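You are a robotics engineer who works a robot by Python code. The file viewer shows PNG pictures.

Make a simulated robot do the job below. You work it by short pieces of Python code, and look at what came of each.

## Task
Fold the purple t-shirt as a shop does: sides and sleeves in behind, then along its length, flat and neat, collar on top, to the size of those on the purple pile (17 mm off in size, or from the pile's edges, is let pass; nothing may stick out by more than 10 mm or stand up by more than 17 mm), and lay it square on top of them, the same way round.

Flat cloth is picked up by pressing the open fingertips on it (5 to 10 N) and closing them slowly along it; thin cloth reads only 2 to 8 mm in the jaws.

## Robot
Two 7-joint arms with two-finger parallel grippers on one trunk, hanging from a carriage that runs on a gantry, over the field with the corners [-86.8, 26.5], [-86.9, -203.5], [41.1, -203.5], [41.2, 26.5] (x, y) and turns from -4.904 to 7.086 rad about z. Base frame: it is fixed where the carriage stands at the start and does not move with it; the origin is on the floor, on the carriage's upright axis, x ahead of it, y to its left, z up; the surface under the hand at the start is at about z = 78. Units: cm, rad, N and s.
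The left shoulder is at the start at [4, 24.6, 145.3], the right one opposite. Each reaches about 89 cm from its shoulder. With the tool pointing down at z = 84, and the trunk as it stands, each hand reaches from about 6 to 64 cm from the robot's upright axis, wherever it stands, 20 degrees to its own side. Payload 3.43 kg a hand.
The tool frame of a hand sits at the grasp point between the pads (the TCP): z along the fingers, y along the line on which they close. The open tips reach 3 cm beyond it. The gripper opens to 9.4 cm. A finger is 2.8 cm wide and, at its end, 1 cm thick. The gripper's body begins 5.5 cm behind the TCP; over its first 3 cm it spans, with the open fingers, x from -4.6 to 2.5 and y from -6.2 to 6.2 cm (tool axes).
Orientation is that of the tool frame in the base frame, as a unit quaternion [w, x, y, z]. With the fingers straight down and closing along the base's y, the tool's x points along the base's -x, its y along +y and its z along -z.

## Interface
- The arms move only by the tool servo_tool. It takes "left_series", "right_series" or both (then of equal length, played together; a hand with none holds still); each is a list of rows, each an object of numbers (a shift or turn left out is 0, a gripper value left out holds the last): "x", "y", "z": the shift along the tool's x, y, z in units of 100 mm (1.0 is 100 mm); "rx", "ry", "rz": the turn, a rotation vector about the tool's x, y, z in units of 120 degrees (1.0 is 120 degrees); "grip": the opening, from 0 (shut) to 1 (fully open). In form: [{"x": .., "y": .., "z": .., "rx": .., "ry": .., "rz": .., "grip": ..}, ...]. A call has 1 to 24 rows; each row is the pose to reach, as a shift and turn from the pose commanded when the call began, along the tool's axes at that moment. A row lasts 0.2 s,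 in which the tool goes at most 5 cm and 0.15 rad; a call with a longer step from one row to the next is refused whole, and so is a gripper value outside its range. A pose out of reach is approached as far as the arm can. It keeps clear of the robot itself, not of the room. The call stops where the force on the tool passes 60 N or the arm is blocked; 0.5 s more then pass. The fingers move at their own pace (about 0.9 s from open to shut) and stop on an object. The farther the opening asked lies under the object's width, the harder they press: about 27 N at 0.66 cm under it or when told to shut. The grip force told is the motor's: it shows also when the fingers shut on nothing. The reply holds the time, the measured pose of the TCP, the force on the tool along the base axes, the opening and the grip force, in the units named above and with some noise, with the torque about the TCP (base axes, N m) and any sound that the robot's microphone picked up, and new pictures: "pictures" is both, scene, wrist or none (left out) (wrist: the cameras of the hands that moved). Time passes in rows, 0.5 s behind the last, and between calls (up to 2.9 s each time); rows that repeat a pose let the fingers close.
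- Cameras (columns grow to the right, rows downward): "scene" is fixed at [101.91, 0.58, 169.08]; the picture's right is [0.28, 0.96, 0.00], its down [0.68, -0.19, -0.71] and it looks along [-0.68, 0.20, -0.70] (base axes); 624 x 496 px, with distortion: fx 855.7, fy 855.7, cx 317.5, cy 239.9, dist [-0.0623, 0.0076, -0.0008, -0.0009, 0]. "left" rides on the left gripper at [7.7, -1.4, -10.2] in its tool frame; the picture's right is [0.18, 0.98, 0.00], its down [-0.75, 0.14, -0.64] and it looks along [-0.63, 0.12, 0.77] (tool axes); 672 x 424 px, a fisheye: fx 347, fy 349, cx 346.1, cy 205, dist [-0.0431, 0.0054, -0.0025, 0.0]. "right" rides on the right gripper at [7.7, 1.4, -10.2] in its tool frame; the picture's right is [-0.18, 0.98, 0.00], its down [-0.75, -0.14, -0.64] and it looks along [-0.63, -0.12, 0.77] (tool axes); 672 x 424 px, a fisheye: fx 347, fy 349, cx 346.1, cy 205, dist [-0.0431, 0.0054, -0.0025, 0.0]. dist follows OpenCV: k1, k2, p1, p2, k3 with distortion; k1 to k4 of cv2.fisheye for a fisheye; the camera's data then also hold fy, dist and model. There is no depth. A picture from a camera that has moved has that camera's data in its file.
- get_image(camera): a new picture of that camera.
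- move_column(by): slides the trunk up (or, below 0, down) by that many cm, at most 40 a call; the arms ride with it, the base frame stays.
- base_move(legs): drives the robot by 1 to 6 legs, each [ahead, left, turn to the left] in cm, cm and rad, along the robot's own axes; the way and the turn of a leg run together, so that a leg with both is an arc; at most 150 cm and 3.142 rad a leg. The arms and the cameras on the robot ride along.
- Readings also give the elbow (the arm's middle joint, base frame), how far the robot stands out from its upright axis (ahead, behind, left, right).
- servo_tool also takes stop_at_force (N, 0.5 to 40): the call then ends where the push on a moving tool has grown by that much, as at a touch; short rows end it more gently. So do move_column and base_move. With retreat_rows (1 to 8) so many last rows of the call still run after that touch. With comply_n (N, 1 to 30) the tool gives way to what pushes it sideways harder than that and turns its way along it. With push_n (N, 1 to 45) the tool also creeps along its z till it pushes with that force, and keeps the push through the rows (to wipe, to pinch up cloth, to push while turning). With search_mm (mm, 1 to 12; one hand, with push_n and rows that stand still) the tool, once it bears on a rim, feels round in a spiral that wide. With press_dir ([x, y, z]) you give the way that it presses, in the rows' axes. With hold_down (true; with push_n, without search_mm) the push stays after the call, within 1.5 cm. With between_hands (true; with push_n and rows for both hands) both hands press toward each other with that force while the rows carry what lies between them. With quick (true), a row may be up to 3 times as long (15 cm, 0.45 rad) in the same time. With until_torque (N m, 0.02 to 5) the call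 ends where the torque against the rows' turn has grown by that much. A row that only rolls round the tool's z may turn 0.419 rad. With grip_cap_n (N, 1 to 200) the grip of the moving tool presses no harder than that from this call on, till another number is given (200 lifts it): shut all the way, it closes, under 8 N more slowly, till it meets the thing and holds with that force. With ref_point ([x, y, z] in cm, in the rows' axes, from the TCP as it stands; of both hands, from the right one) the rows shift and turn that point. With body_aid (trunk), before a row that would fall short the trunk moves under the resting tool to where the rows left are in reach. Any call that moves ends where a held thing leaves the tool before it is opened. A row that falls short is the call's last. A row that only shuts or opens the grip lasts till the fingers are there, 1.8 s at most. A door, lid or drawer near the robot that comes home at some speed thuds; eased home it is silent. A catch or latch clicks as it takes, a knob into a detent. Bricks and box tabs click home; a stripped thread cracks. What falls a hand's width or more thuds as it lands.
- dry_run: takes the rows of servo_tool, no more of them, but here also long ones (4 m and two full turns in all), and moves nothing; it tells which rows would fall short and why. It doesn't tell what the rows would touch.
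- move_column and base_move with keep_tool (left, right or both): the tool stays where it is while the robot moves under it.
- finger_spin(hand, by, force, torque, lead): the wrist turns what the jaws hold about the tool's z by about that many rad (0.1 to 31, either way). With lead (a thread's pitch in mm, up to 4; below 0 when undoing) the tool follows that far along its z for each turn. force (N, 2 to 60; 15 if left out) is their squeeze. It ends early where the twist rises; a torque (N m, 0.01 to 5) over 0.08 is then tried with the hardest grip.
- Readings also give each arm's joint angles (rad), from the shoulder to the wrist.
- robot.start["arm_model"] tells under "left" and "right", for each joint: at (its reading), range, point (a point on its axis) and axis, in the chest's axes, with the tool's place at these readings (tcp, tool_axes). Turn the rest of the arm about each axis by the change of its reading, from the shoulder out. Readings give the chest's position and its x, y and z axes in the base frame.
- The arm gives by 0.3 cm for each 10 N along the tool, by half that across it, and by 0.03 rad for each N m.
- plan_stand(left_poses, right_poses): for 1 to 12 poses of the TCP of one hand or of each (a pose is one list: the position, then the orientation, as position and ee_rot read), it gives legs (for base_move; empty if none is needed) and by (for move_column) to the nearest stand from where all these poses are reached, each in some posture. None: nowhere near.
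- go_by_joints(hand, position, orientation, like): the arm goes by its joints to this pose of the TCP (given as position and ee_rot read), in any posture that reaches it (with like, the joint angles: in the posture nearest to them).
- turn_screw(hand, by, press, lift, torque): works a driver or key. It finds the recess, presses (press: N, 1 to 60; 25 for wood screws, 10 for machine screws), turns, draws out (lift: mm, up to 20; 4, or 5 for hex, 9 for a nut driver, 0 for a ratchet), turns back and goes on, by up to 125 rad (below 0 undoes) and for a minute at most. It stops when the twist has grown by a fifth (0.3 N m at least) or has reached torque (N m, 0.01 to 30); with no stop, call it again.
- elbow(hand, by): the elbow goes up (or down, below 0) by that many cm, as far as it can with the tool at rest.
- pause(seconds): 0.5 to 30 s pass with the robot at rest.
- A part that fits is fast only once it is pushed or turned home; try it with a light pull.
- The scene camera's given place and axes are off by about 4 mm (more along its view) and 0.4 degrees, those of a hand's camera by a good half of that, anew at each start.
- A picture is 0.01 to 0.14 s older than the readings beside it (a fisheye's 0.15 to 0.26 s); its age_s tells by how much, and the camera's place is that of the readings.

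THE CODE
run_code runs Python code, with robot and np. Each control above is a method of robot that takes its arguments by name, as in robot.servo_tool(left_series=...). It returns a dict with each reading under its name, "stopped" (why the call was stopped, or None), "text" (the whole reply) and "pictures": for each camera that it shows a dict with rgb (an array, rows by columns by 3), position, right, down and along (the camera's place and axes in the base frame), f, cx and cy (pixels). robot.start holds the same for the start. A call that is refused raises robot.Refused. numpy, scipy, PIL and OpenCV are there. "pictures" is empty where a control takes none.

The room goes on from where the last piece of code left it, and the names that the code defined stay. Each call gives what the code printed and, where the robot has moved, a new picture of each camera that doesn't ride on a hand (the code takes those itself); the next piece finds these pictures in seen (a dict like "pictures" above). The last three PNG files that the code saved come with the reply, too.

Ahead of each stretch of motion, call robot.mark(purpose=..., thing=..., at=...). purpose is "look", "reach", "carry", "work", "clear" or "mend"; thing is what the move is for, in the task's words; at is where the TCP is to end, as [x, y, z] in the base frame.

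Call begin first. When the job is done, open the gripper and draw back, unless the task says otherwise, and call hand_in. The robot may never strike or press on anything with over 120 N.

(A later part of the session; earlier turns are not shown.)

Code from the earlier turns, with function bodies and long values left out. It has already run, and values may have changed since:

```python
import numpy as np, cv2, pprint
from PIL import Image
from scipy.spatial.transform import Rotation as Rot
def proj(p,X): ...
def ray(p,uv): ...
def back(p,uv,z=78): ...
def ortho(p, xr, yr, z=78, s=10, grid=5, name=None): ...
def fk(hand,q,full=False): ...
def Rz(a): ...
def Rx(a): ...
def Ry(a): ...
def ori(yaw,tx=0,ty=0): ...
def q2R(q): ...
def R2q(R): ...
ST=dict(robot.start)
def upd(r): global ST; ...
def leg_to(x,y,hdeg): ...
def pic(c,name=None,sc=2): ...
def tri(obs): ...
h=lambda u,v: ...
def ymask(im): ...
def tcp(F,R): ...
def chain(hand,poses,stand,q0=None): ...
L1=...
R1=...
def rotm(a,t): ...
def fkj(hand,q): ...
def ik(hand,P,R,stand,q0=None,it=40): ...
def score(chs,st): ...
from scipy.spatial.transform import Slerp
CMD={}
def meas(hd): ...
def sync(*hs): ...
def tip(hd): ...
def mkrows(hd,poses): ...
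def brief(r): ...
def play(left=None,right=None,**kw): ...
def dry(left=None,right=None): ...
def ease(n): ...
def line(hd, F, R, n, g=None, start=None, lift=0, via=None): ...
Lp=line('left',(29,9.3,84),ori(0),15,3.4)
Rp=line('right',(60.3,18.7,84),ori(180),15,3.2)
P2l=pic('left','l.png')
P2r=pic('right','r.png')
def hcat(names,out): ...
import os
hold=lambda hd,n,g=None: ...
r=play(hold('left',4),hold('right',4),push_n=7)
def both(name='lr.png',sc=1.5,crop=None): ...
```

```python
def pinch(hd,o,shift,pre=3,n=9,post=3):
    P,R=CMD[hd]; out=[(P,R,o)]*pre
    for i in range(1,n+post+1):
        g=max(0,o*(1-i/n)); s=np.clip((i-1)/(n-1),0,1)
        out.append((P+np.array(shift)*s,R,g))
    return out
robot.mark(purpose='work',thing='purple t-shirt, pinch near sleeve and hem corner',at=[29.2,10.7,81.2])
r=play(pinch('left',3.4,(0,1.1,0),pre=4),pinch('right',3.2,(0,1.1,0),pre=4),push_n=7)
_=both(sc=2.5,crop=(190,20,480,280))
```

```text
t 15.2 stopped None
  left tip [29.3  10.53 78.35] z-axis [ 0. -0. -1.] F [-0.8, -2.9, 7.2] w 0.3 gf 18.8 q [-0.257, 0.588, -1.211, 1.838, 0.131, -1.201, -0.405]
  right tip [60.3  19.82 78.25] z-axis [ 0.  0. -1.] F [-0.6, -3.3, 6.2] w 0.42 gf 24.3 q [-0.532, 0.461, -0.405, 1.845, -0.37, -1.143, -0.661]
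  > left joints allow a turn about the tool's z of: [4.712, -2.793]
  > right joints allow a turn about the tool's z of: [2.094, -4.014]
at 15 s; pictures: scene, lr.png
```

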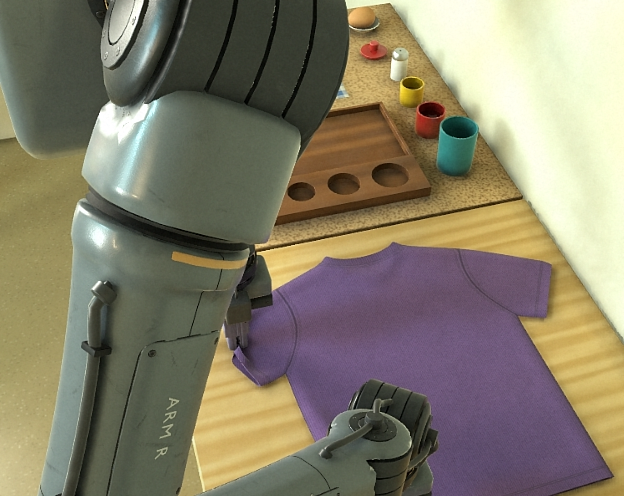

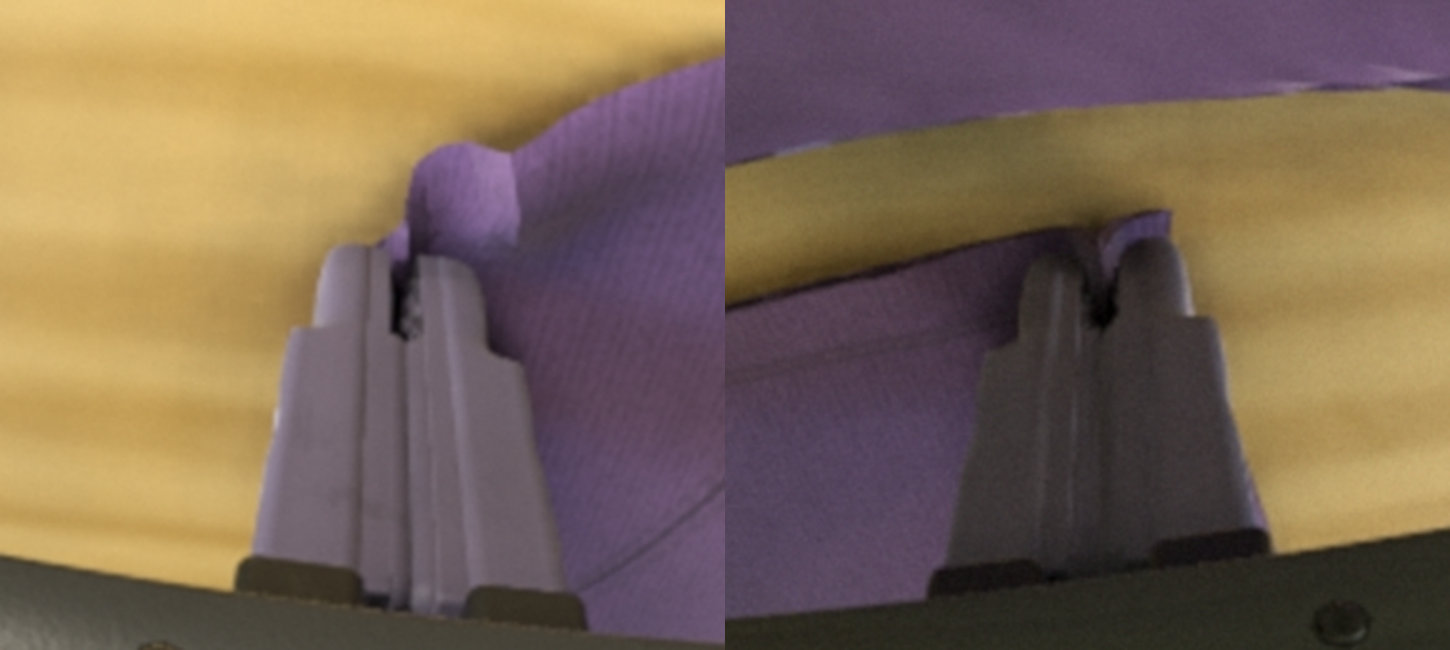

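```python
robot.mark(purpose='work',thing='purple t-shirt, draw it clear of the wall',at=[27.9,7.2,82.3])
D=np.array([-1.4,-3.4,1.0])
r=play(line('left',tip('left')+D,ori(0),7,0,via=tip('left')+[0,-.3,1.3]),line('right',tip('right')+D,ori(180),7,0,via=tip('right')+[0,-.3,1.3]))
P3l,P3r=both(sc=1.2)
P3s=pic('scene'); ortho(P3s,(10,66),(0,62),z=78.3,s=16,name='o_s.png');
```

```text
t 17.0 stopped None
  left tip [27.77  7.29 79.15] z-axis [ 0. -0. -1.] F [2.2, 1.3, 0.1] w 0.28 gf 18.6 q [-0.236, 0.661, -1.353, 1.885, 0.265, -1.182, -0.403]
  right tip [58.92 16.44 78.98] z-axis [-0.   -0.01 -1.  ] F [-0.8, 0.9, -1.4] w 0.42 gf 23.7 q [-0.578, 0.522, -0.503, 1.902, -0.258, -1.14, -0.648]
  > left joints allow a turn about the tool's z of: [4.712, -3.316]
  > right joints allow a turn about the tool's z of: [2.094, -4.189]
at 17 s; pictures: scene, lr.png, o_s.png
```

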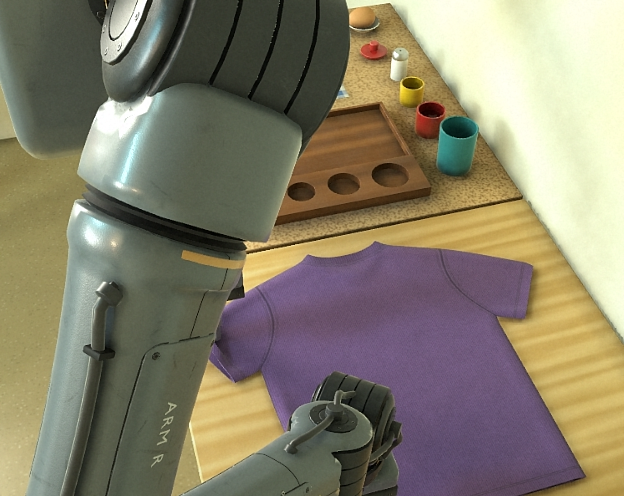

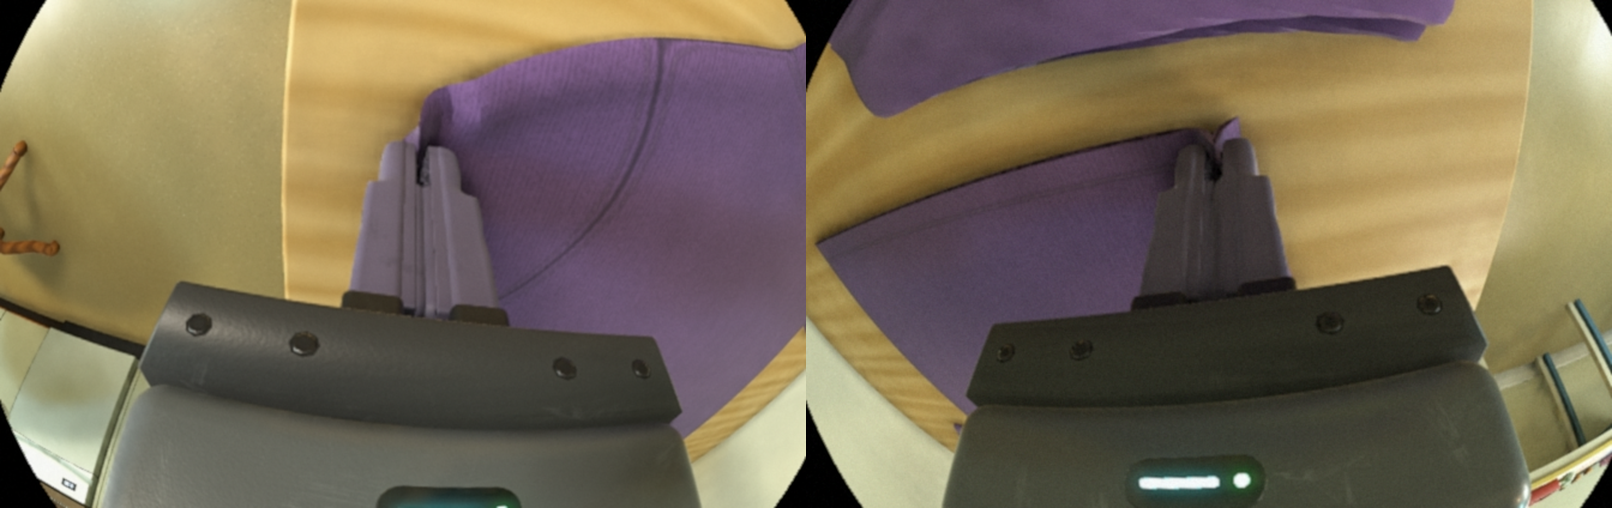

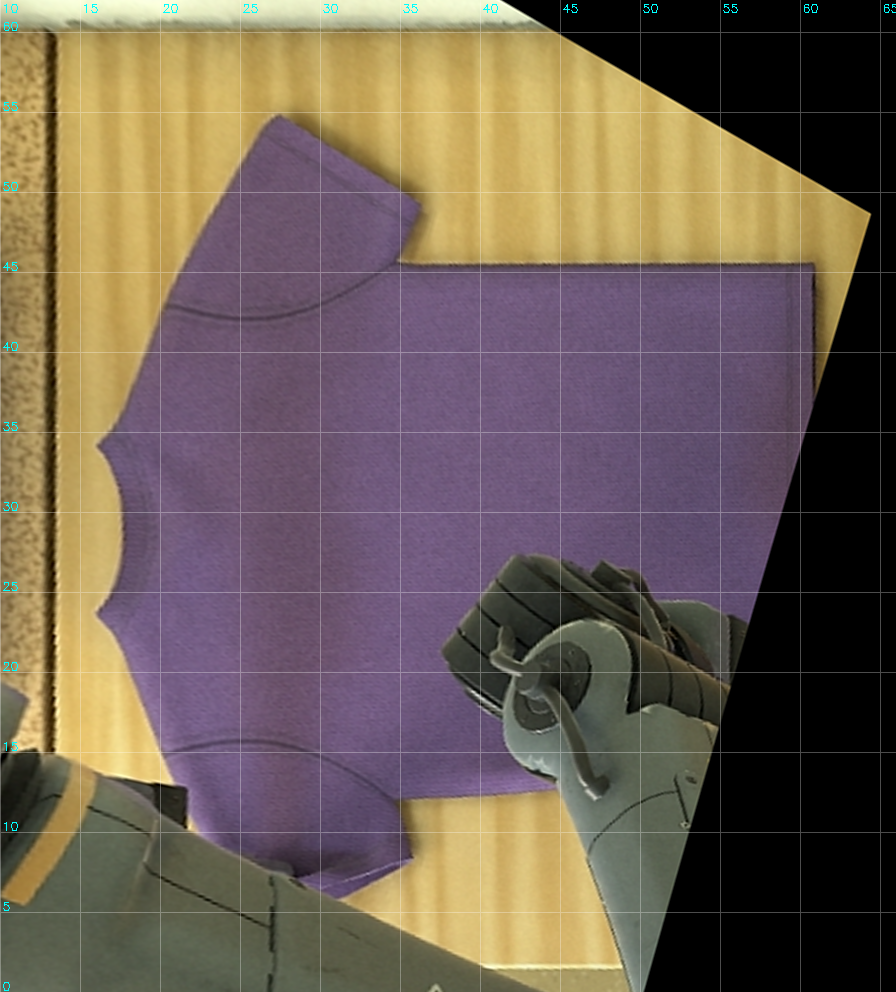

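```python
def arc(hd,yf,yend,zend,yaw,tilt,n,k=0.12,xend=None):
    P,R=CMD[hd]; F0=P+3*R[:,2]; out=[]
    Ra=abs(F0[1]-yf); Rb=abs(yend-yf); sg=np.sign(yend-yf)
    for s in ease(n):
        th=np.pi*s; Rr=(Ra+(Rb-Ra)*s)*(1-k*np.sin(th))
        F=np.array([F0[0]+((xend or F0[0])-F0[0])*s,yf-sg*Rr*np.cos(th),F0[2]+(zend-F0[2])*s+Rr*np.sin(th)-0.6*np.sin(th)])
        Rm=ori(yaw,tilt*s**1.3); out.append((tcp(F,Rm),Rm,0))
    return out
Lp=arc('left',20.3,32.9,79.7,0,-42,22,xend=27.9); Rp=arc('right',20.3,24.1,79.6,180,-42,22,k=0.05,xend=59.0)
dry(Lp,Rp)
```

```text
every row is in reach
at 17 s; pictures: scene
```

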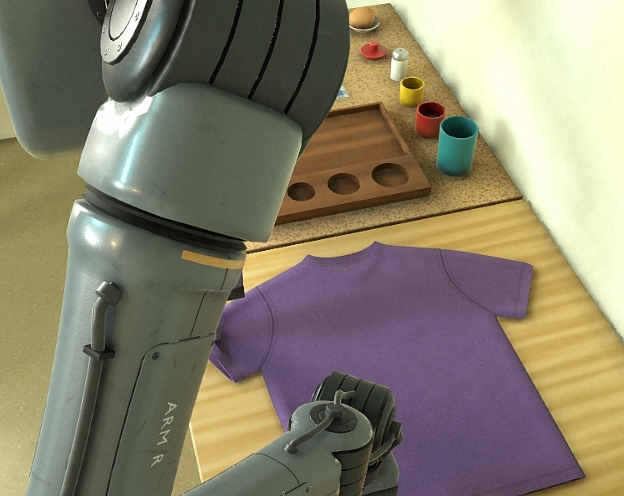

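```python
robot.mark(purpose='work',thing='purple t-shirt, fold the near side and sleeve in',at=[float(v) for v in Lp[-1][0]])
r=play(Lp,Rp)
P4l,P4r=both(sc=1.2)
P4s=pic('scene','s.png'); ortho(P4s,(10,66),(0,62),z=78.6,s=16,name='o_s.png');
```

```text
t 21.9 stopped None
  left tip [27.79 32.97 79.47] z-axis [-0.   -0.67 -0.74] F [0.2, 1.0, 1.8] w 0.28 gf 16.9 q [0.188, -0.169, -0.072, 0.946, -0.115, -1.878, -1.272]
  right tip [58.99 24.15 79.31] z-axis [ 0.   -0.67 -0.74] F [-0.3, -1.0, -0.9] w 0.4 gf 24.1 q [-0.063, -0.145, 0.182, 1.246, -0.641, -1.974, -1.037]
  > left joints allow a turn about the tool's z of: [2.793, -0.873]
  > right joints allow a turn about the tool's z of: [0.524, -2.094]
at 22 s; pictures: scene, lr.png, s.png, o_s.png
```

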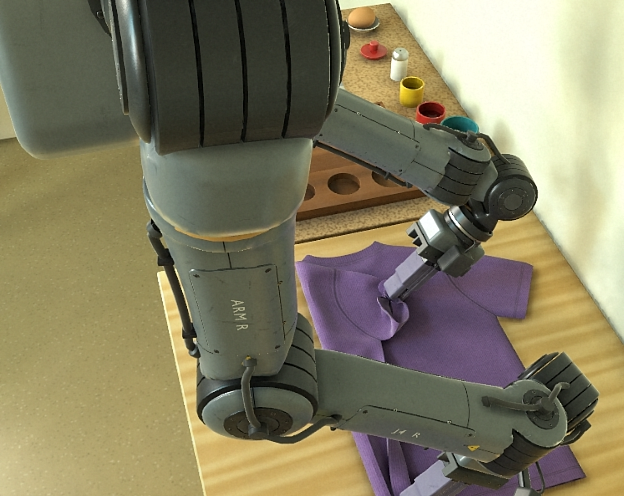

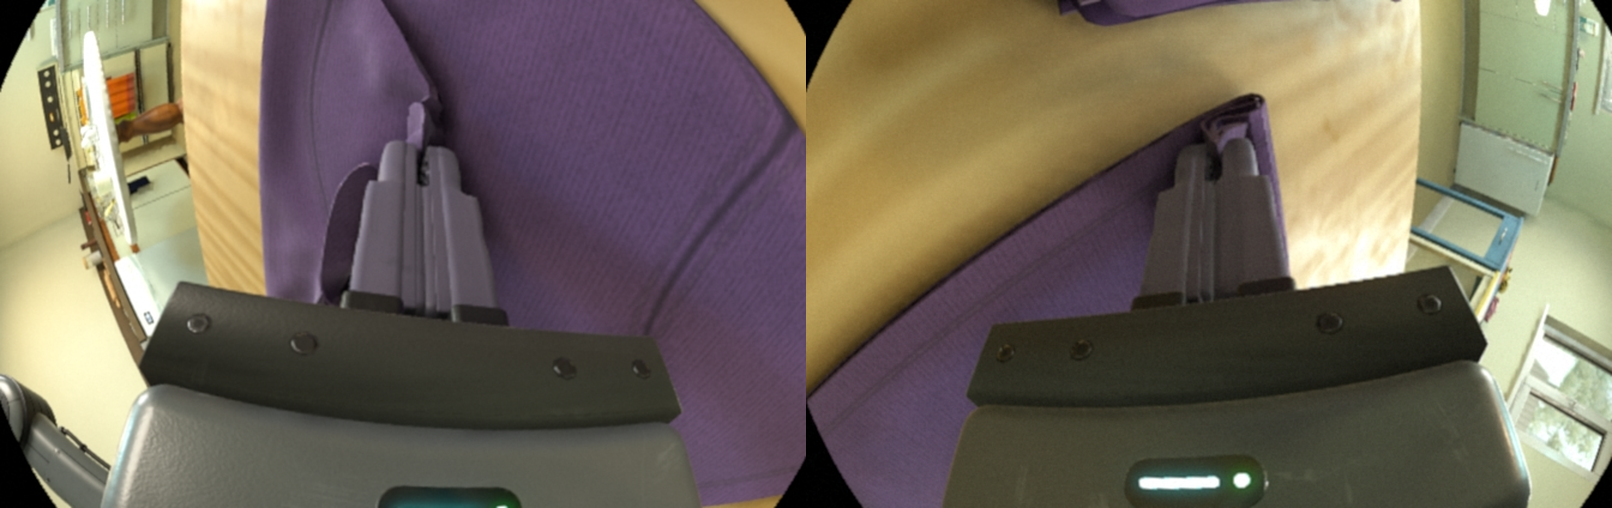

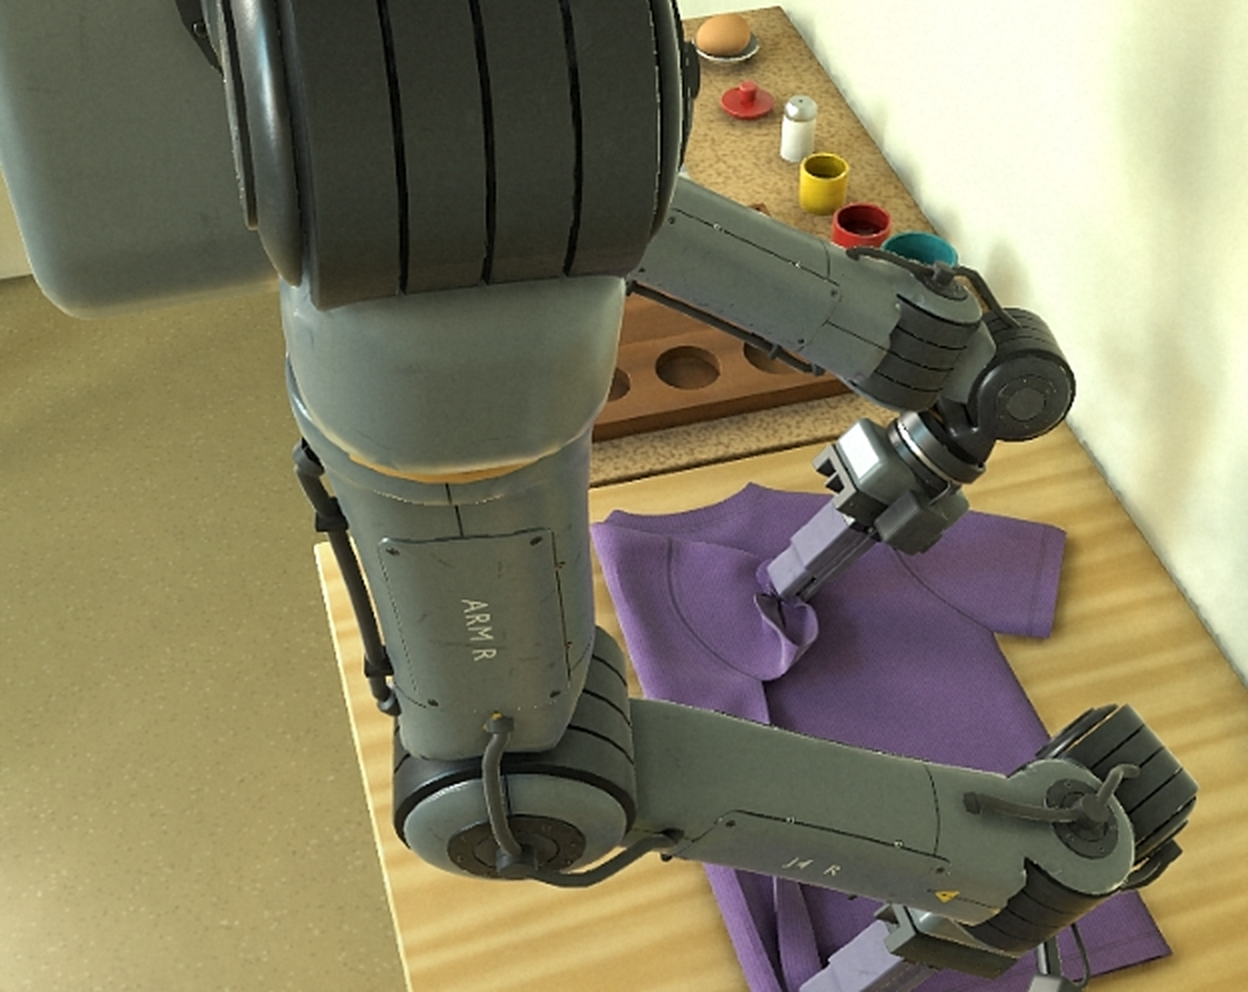

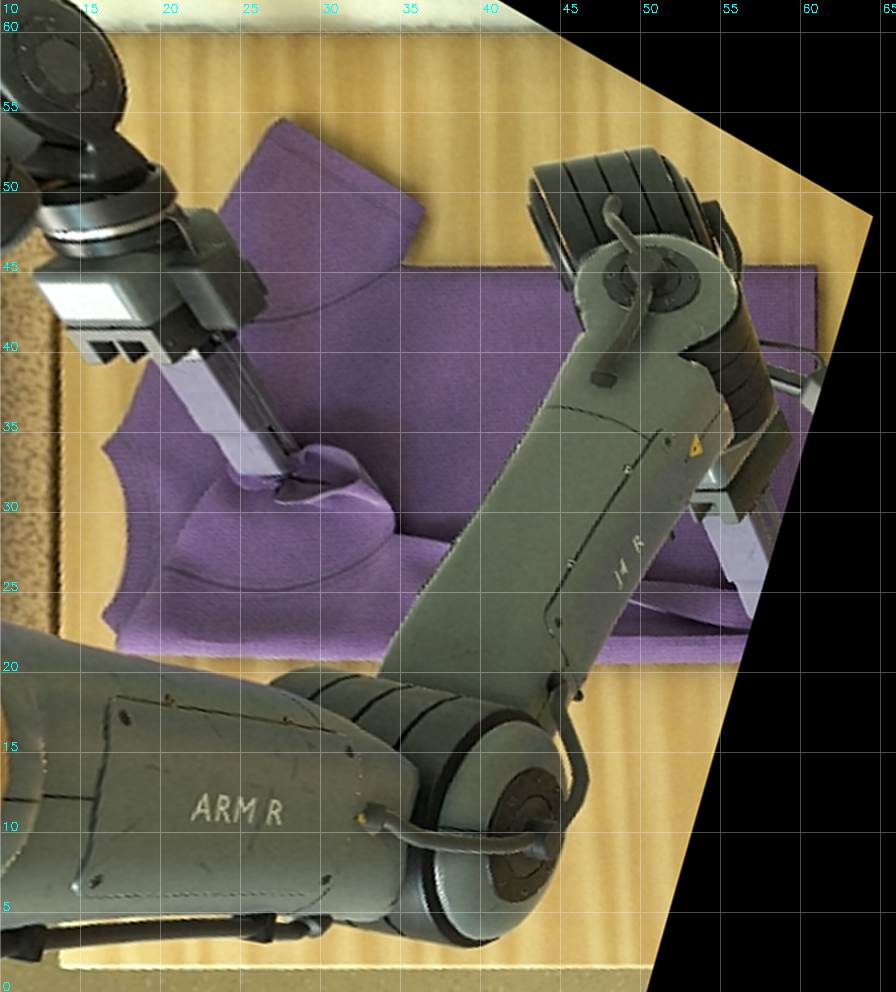

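```python
def crop(p,box,sc,name):
    im=p['rgb'][box[1]:box[3],box[0]:box[2]].astype(float)
    im=np.clip((im/255)**0.7*255,0,255).astype(np.uint8)
    Image.fromarray(im).resize((im.shape[1]*sc,im.shape[0]*sc),Image.BICUBIC).save(name)
crop(P4r,(290,50,430,170),8,'c1.png')
ortho(P4r,(44,66),(14,48),z=78.6,s=28,grid=2,name='a.png'); ortho(P4l,(14,44),(14,48),z=78.6,s=28,grid=2,name='b.png'); hcat(['b.png','a.png'],'ab.png'); os.remove('a.png'); os.remove('b.png')
```

```text
at 22 s; pictures: c1.png, ab.png
```

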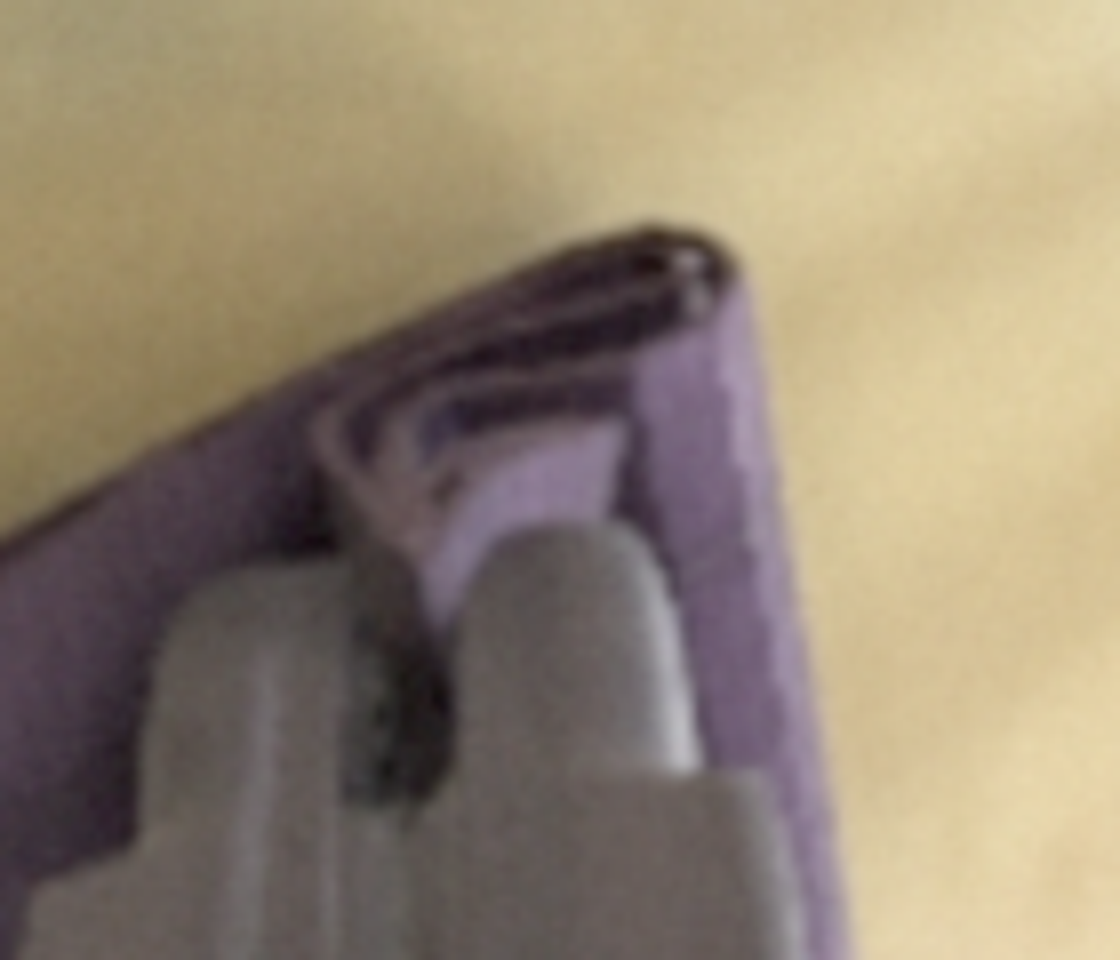

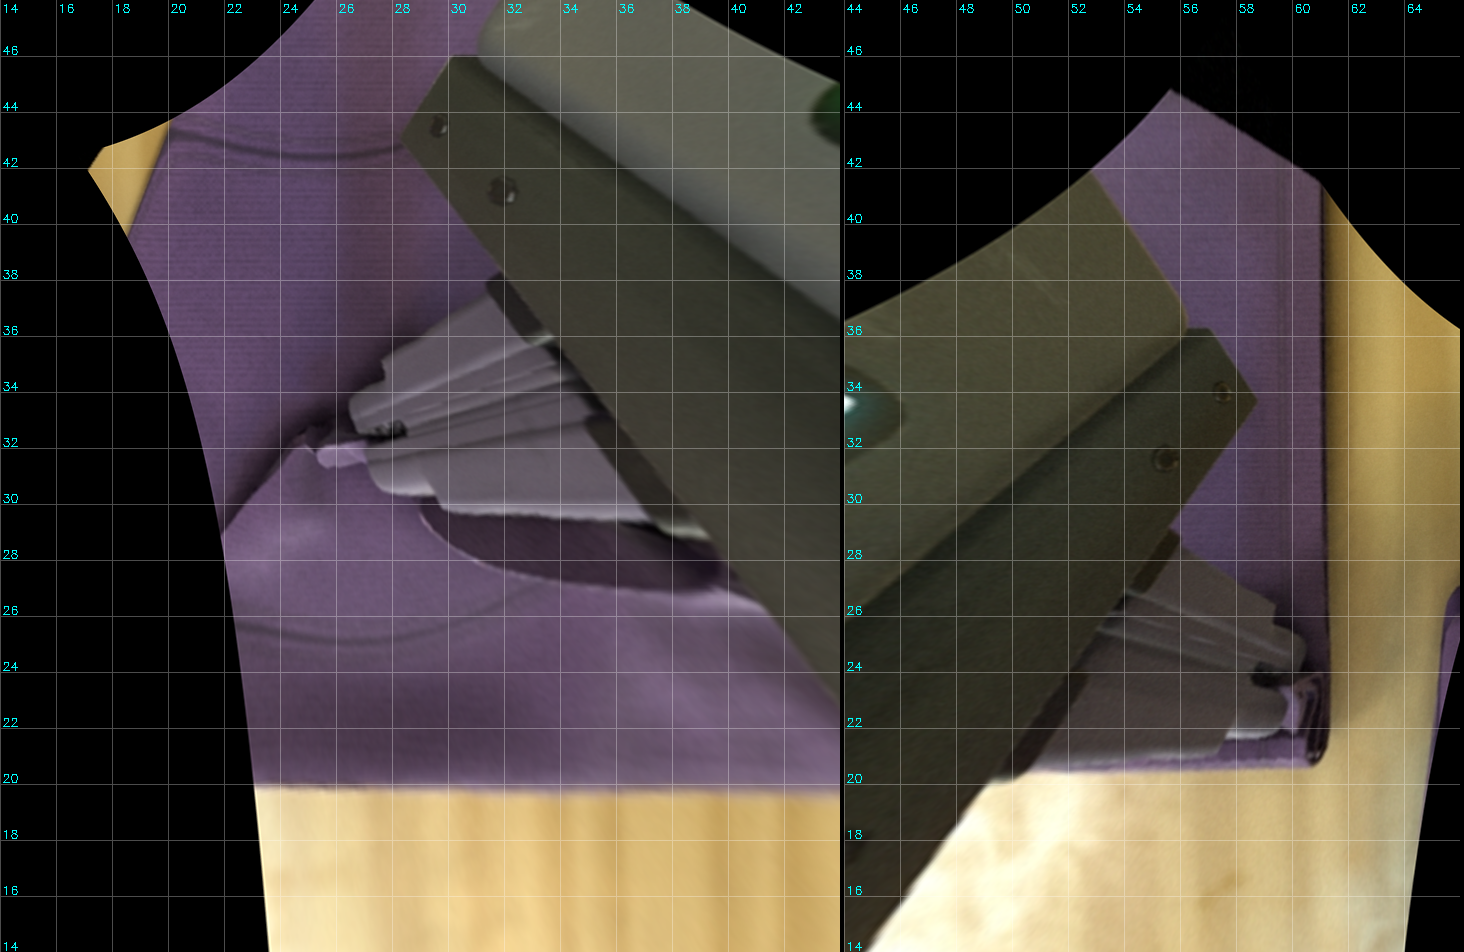

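```python
def Ftip(hd): return CMD[hd][0]+3*CMD[hd][1][:,2]
def seq(hd,wps):
    # wps: (F,R,n,g,lift); joined eased legs
    out=[]; st=CMD[hd]
    for F,R,n,g,*lf in wps:
        out+=line(hd,F,R,n,g,start=st,lift=lf[0] if lf else 0); st=out[-1][:2]
    return out
robot.mark(purpose='work',thing='purple t-shirt, set the near flap down',at=[27.9,33.4,82])
Lp=seq('left',[((27.9,31.4,79.8),ori(0,-42),5,0,1.5)]); Rp=seq('right',[((59,23.3,79.8),ori(180,-42),5,0,0.3)])
r=play(Lp,Rp)
P4s=pic('scene'); ortho(P4s,(10,66),(10,50),z=78.6,s=20,name='o_s.png'); P4l,P4r=both(sc=1.2)
```

```text
t 23.8 stopped None
  left tip [27.78 31.52 79.58] z-axis [-0.   -0.67 -0.74] F [0.3, 0.3, 1.6] w 0.28 gf 17.9 q [0.133, -0.168, -0.077, 1.019, -0.124, -1.895, -1.264]
  right tip [59.02 23.37 79.49] z-axis [ 0.   -0.67 -0.74] F [-1.5, 0.3, -1.1] w 0.4 gf 24.1 q [-0.089, -0.152, 0.185, 1.279, -0.648, -1.981, -1.037]
  > left joints allow a turn about the tool's z of: [1.222, -0.698]
  > right joints allow a turn about the tool's z of: [0.524, -2.094]
at 24 s; pictures: scene, o_s.png, lr.png
```

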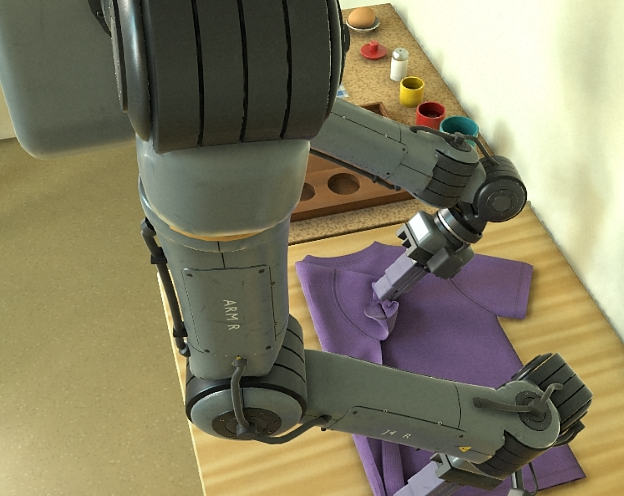

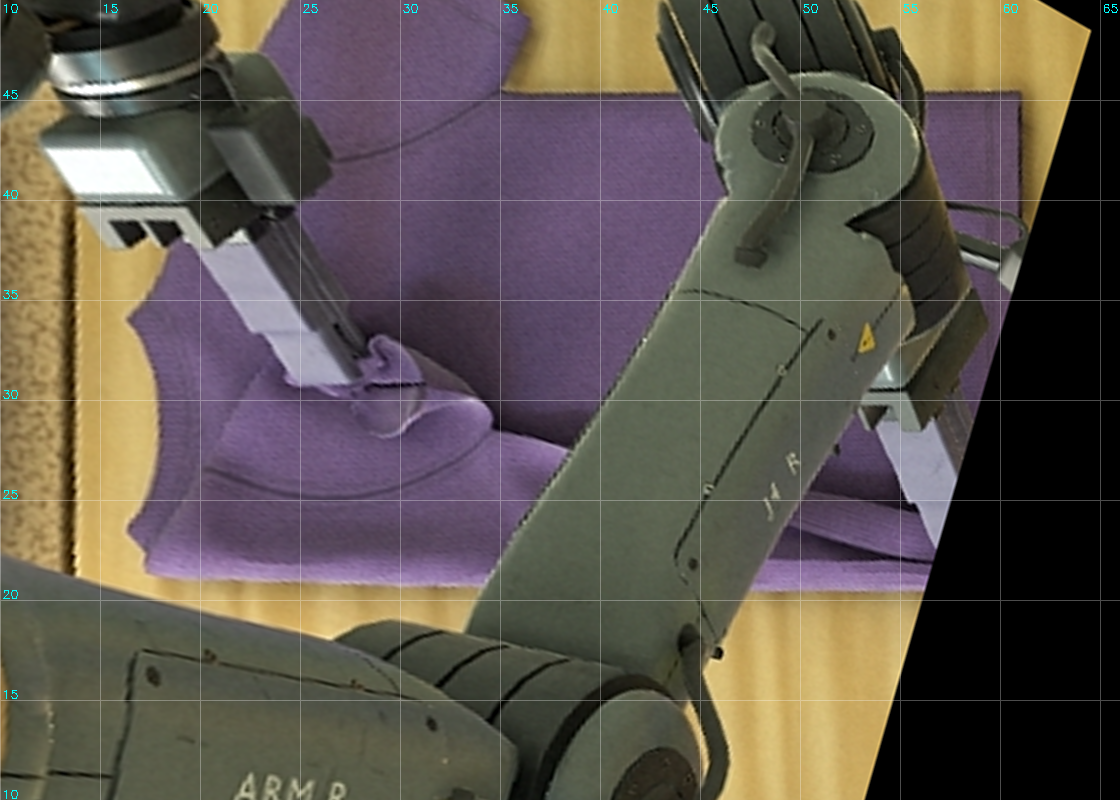

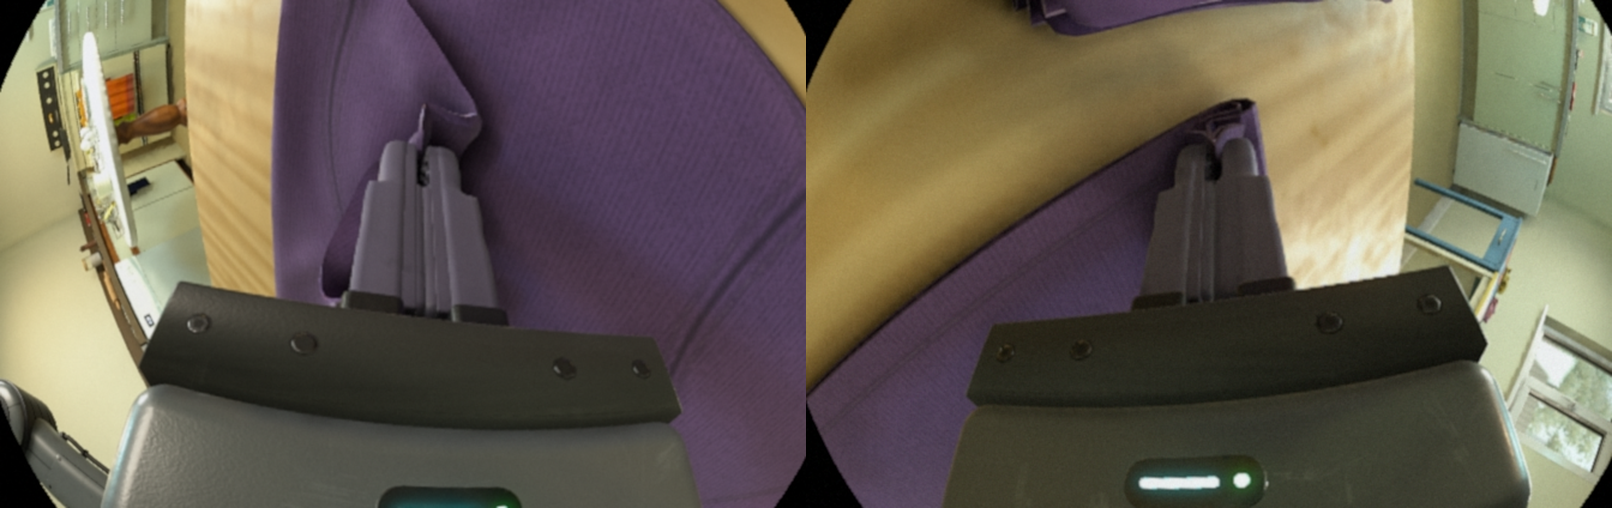

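```python
from scipy.interpolate import PchipInterpolator
def spl(hd,keys,yaw,g=0):
    # keys: (row, x,y,z, tx[,ty]) fingertip keys, first key at row 0
    K=np.array([list(k)+[0]*(6-len(k)) for k in keys],float); f=PchipInterpolator(K[:,0],K[:,1:],axis=0); out=[]
    for i in range(1,int(K[-1,0])+1):
        v=f(i); R=ori(yaw,v[3],v[4]); out.append((tcp(v[:3],R),R,g))
    return out
Lp=spl('left',[(0,27.9,31.4,79.8,-42),(3,27.9,28,85,-33),(7,27.8,21.5,91,-17),(10,27.8,18.8,90.1,-10),(13,27.8,21.8,89.6,-17),(17,27.8,27,84.6,-32),(21,27.8,31.2,80.6,-41),(24,27.8,32.4,79.9,-42)],0)
Rp=spl('right',[(0,59,23.3,79.8,-42),(3,59,23.1,80.9,-33),(7,59.1,21.0,82.6,-17),(10,59.1,18.9,81.4,-10),(13,59.1,21.0,81.5,-17),(17,59.1,22.7,80.2,-32),(21,59.1,23.3,79.8,-41),(24,59.1,23.5,79.8,-42)],180)
dry(Lp,Rp)
robot.mark(purpose='mend',thing='purple t-shirt, lay the near flap again, wider',at=[float(v) for v in Lp[-1][0]])
r=play(Lp,Rp)
P4s=pic('scene'); ortho(P4s,(10,66),(10,50),z=78.6,s=20,name='o_s.png'); P4l,P4r=both(sc=1.2)
```

```text
every row is in reach
t 29.3 stopped None
  left tip [27.64 32.55 79.66] z-axis [-0.   -0.67 -0.74] F [1.0, 0.1, 1.4] w 0.25 gf 17.3 q [0.166, -0.166, -0.077, 0.983, -0.112, -1.892, -1.269]
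  right tip [59.11 23.52 79.47] z-axis [-0.   -0.67 -0.74] F [-0.7, -1.2, -2.6] w 0.39 gf 23.6 q [-0.084, -0.155, 0.197, 1.278, -0.665, -1.981, -1.031]
  > left joints allow a turn about the tool's z of: [2.793, -0.698]
  > right joints allow a turn about the tool's z of: [0.349, -2.094]
at 29 s; pictures: scene, o_s.png, lr.png
```

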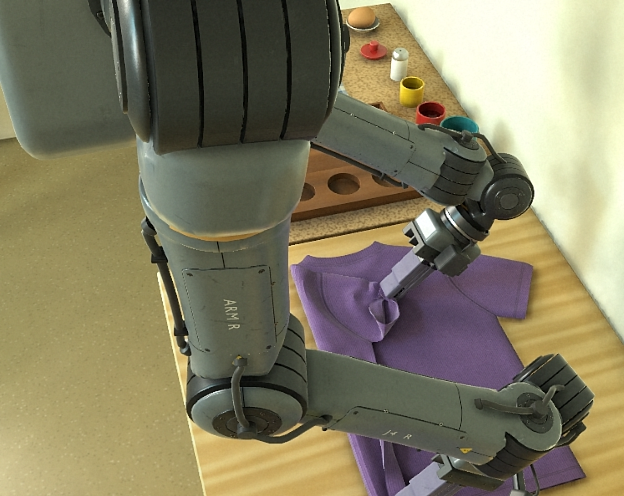

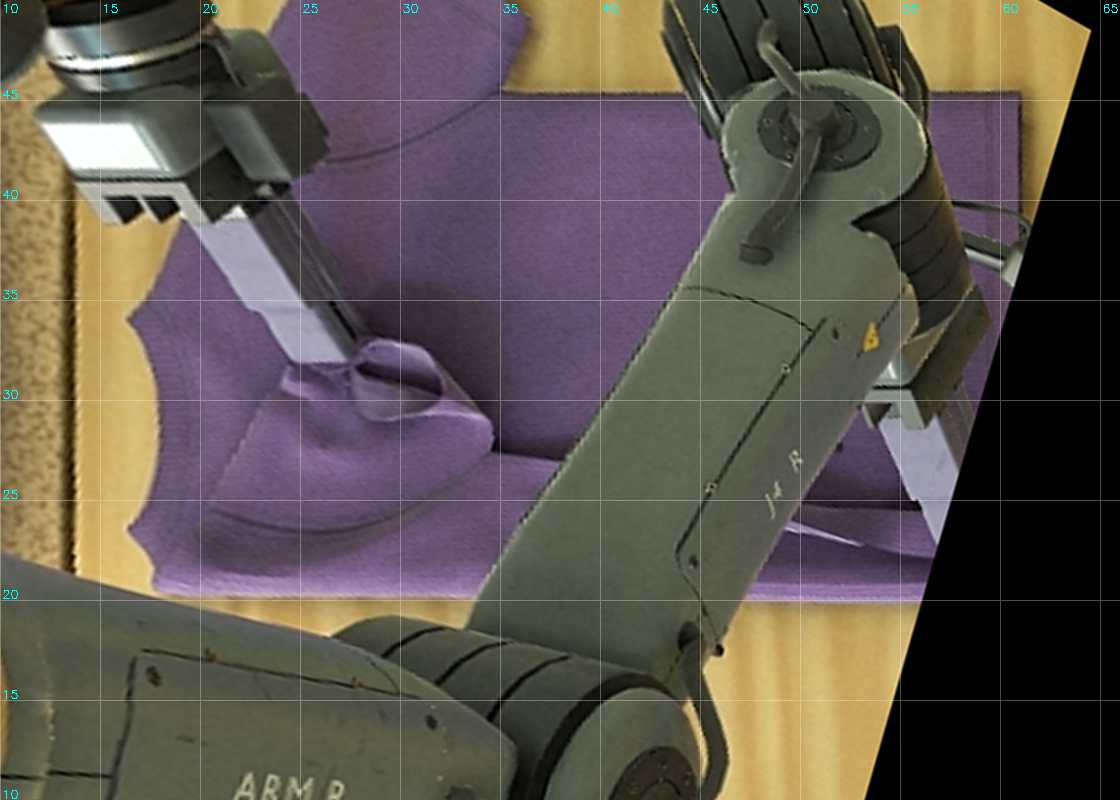

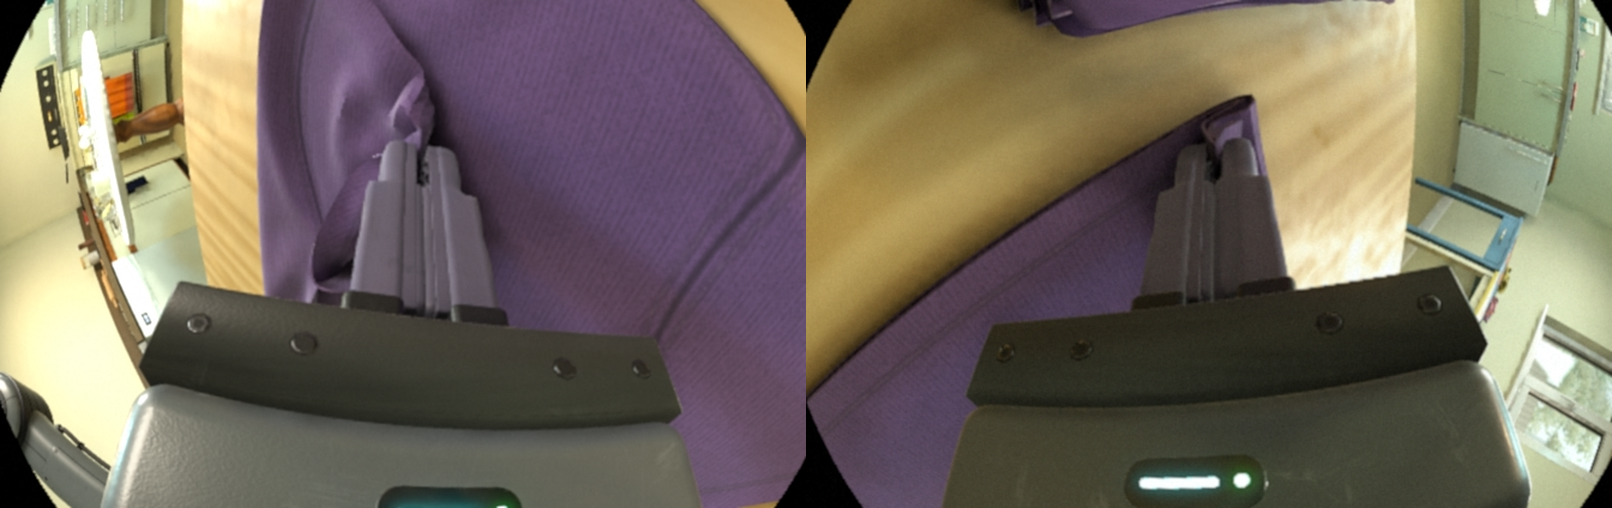

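```python
robot.mark(purpose='clear',thing='purple t-shirt, near flap',at=[27.8,42,87])
Lp=spl('left',[(0,27.8,32.4,79.9,-42),(4,27.8,32.6,80.3,-42),(8,27.9,35.5,80.1,-32),(12,28,39.5,80.4,-18),(16,27.5,43,86,-8)],0,g=1.8)
Rp=spl('right',[(0,59.1,23.5,79.8,-42),(4,59.1,23.7,80.3,-41),(8,59,26.3,80.1,-31),(12,59,30,80.4,-18),(16,59,34,86,-8)],180,g=1.8)
dry(Lp,Rp)
r=play(Lp,Rp)
P5s=pic('scene'); ortho(P5s,(10,66),(10,58),z=78.6,s=20,name='o_s.png'); P5l,P5r=both(sc=1.2)
```

```text
every row is in reach
t 33.1 stopped None
  left tip [27.41 43.16 85.85] z-axis [ 0.   -0.14 -0.99] F [1.4, 0.2, -1.3] w 1.75 gf 0.1 q [0.031, -0.059, -0.23, 1.501, -0.141, -1.679, -1.173]
  right tip [59.05 34.03 85.67] z-axis [ 0.   -0.14 -0.99] F [-0.6, -0.8, -0.8] w 1.78 gf 0.0 q [-0.208, -0.096, 0.084, 1.744, -0.75, -1.707, -0.935]
  > left joints allow a turn about the tool's z of: [2.793, -5.411]
  > right joints allow a turn about the tool's z of: [5.411, -1.396]
at 33 s; pictures: scene, o_s.png, lr.png
```

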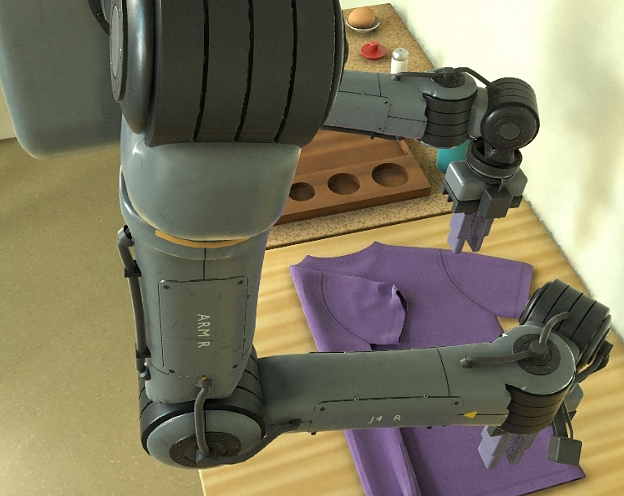

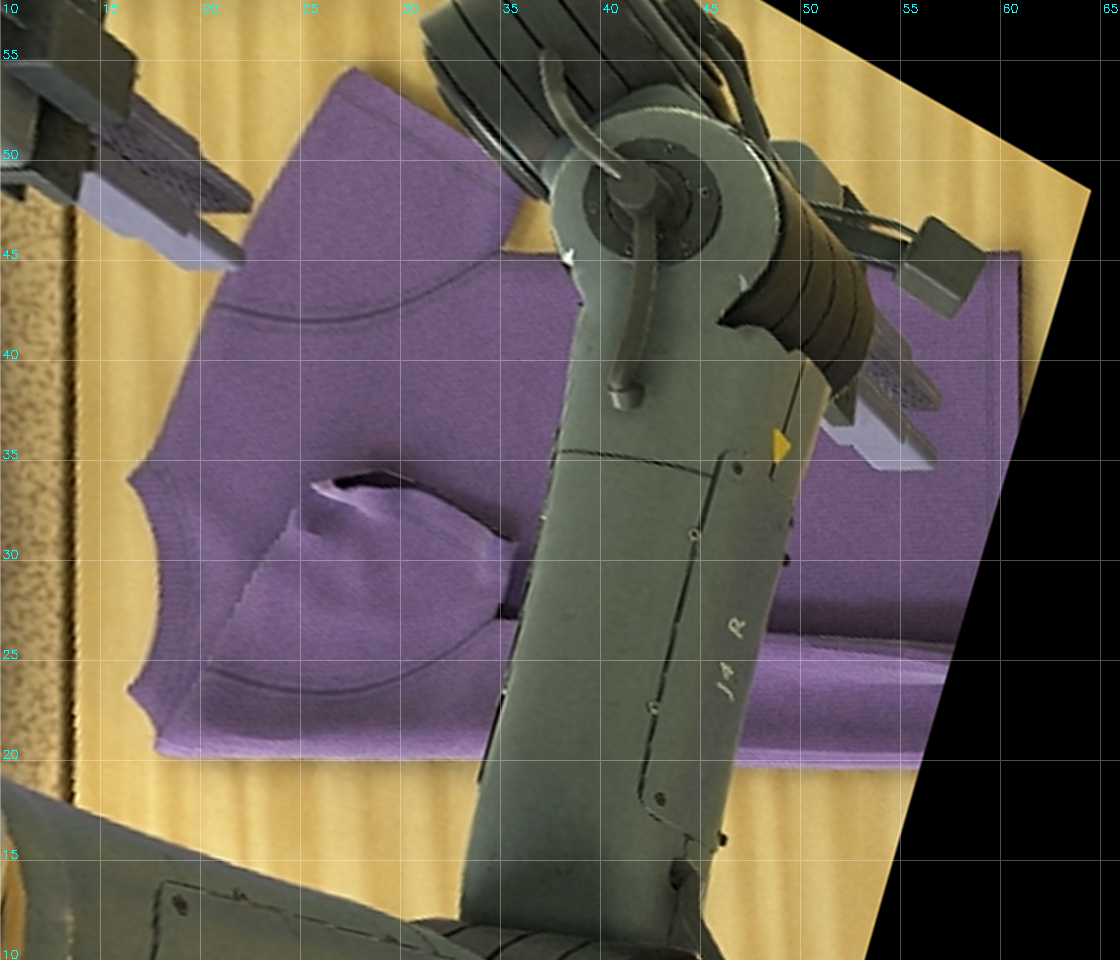

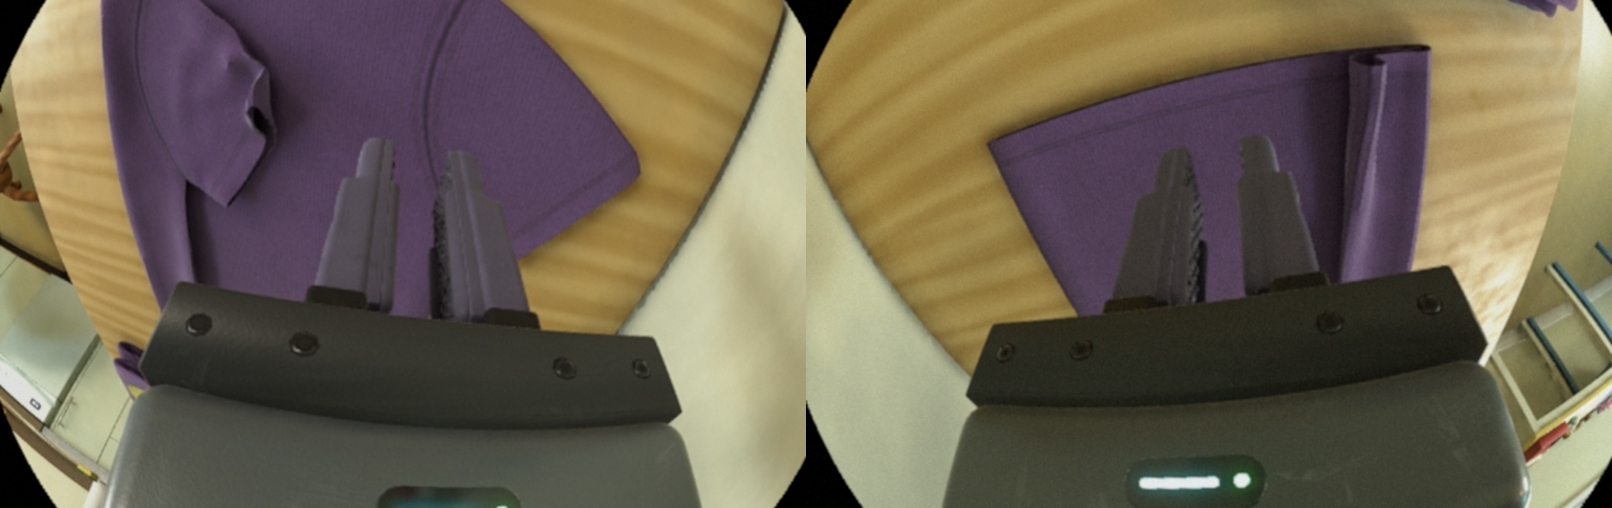

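```python
def avg(c,n=5):
    ps=[pic(c) for i in range(n)]; p=dict(ps[-1]); p['rgb']=np.mean([q['rgb'].astype(float) for q in ps],0).astype(np.uint8); return p
P5l=avg('left'); P5r=avg('right'); P5s=avg('scene')
crop(P5l,(120,0,280,190),5,'a.png'); crop(P5r,(410,10,550,200),5,'b.png'); hcat(['a.png','b.png'],'ab.png'); os.remove('a.png'); os.remove('b.png')
crop(P5s,(340,260,440,360),8,'c1.png')
ortho(P5r,(44,66),(16,48),z=78.8,s=28,grid=2,name='a.png'); ortho(P5l,(18,44),(16,58),z=78.8,s=24,grid=2,name='b.png'); hcat(['b.png','a.png'],'ab2.png'); os.remove('a.png'); os.remove('b.png')
```

```text
at 33 s; pictures: ab.png, c1.png, ab2.png
```

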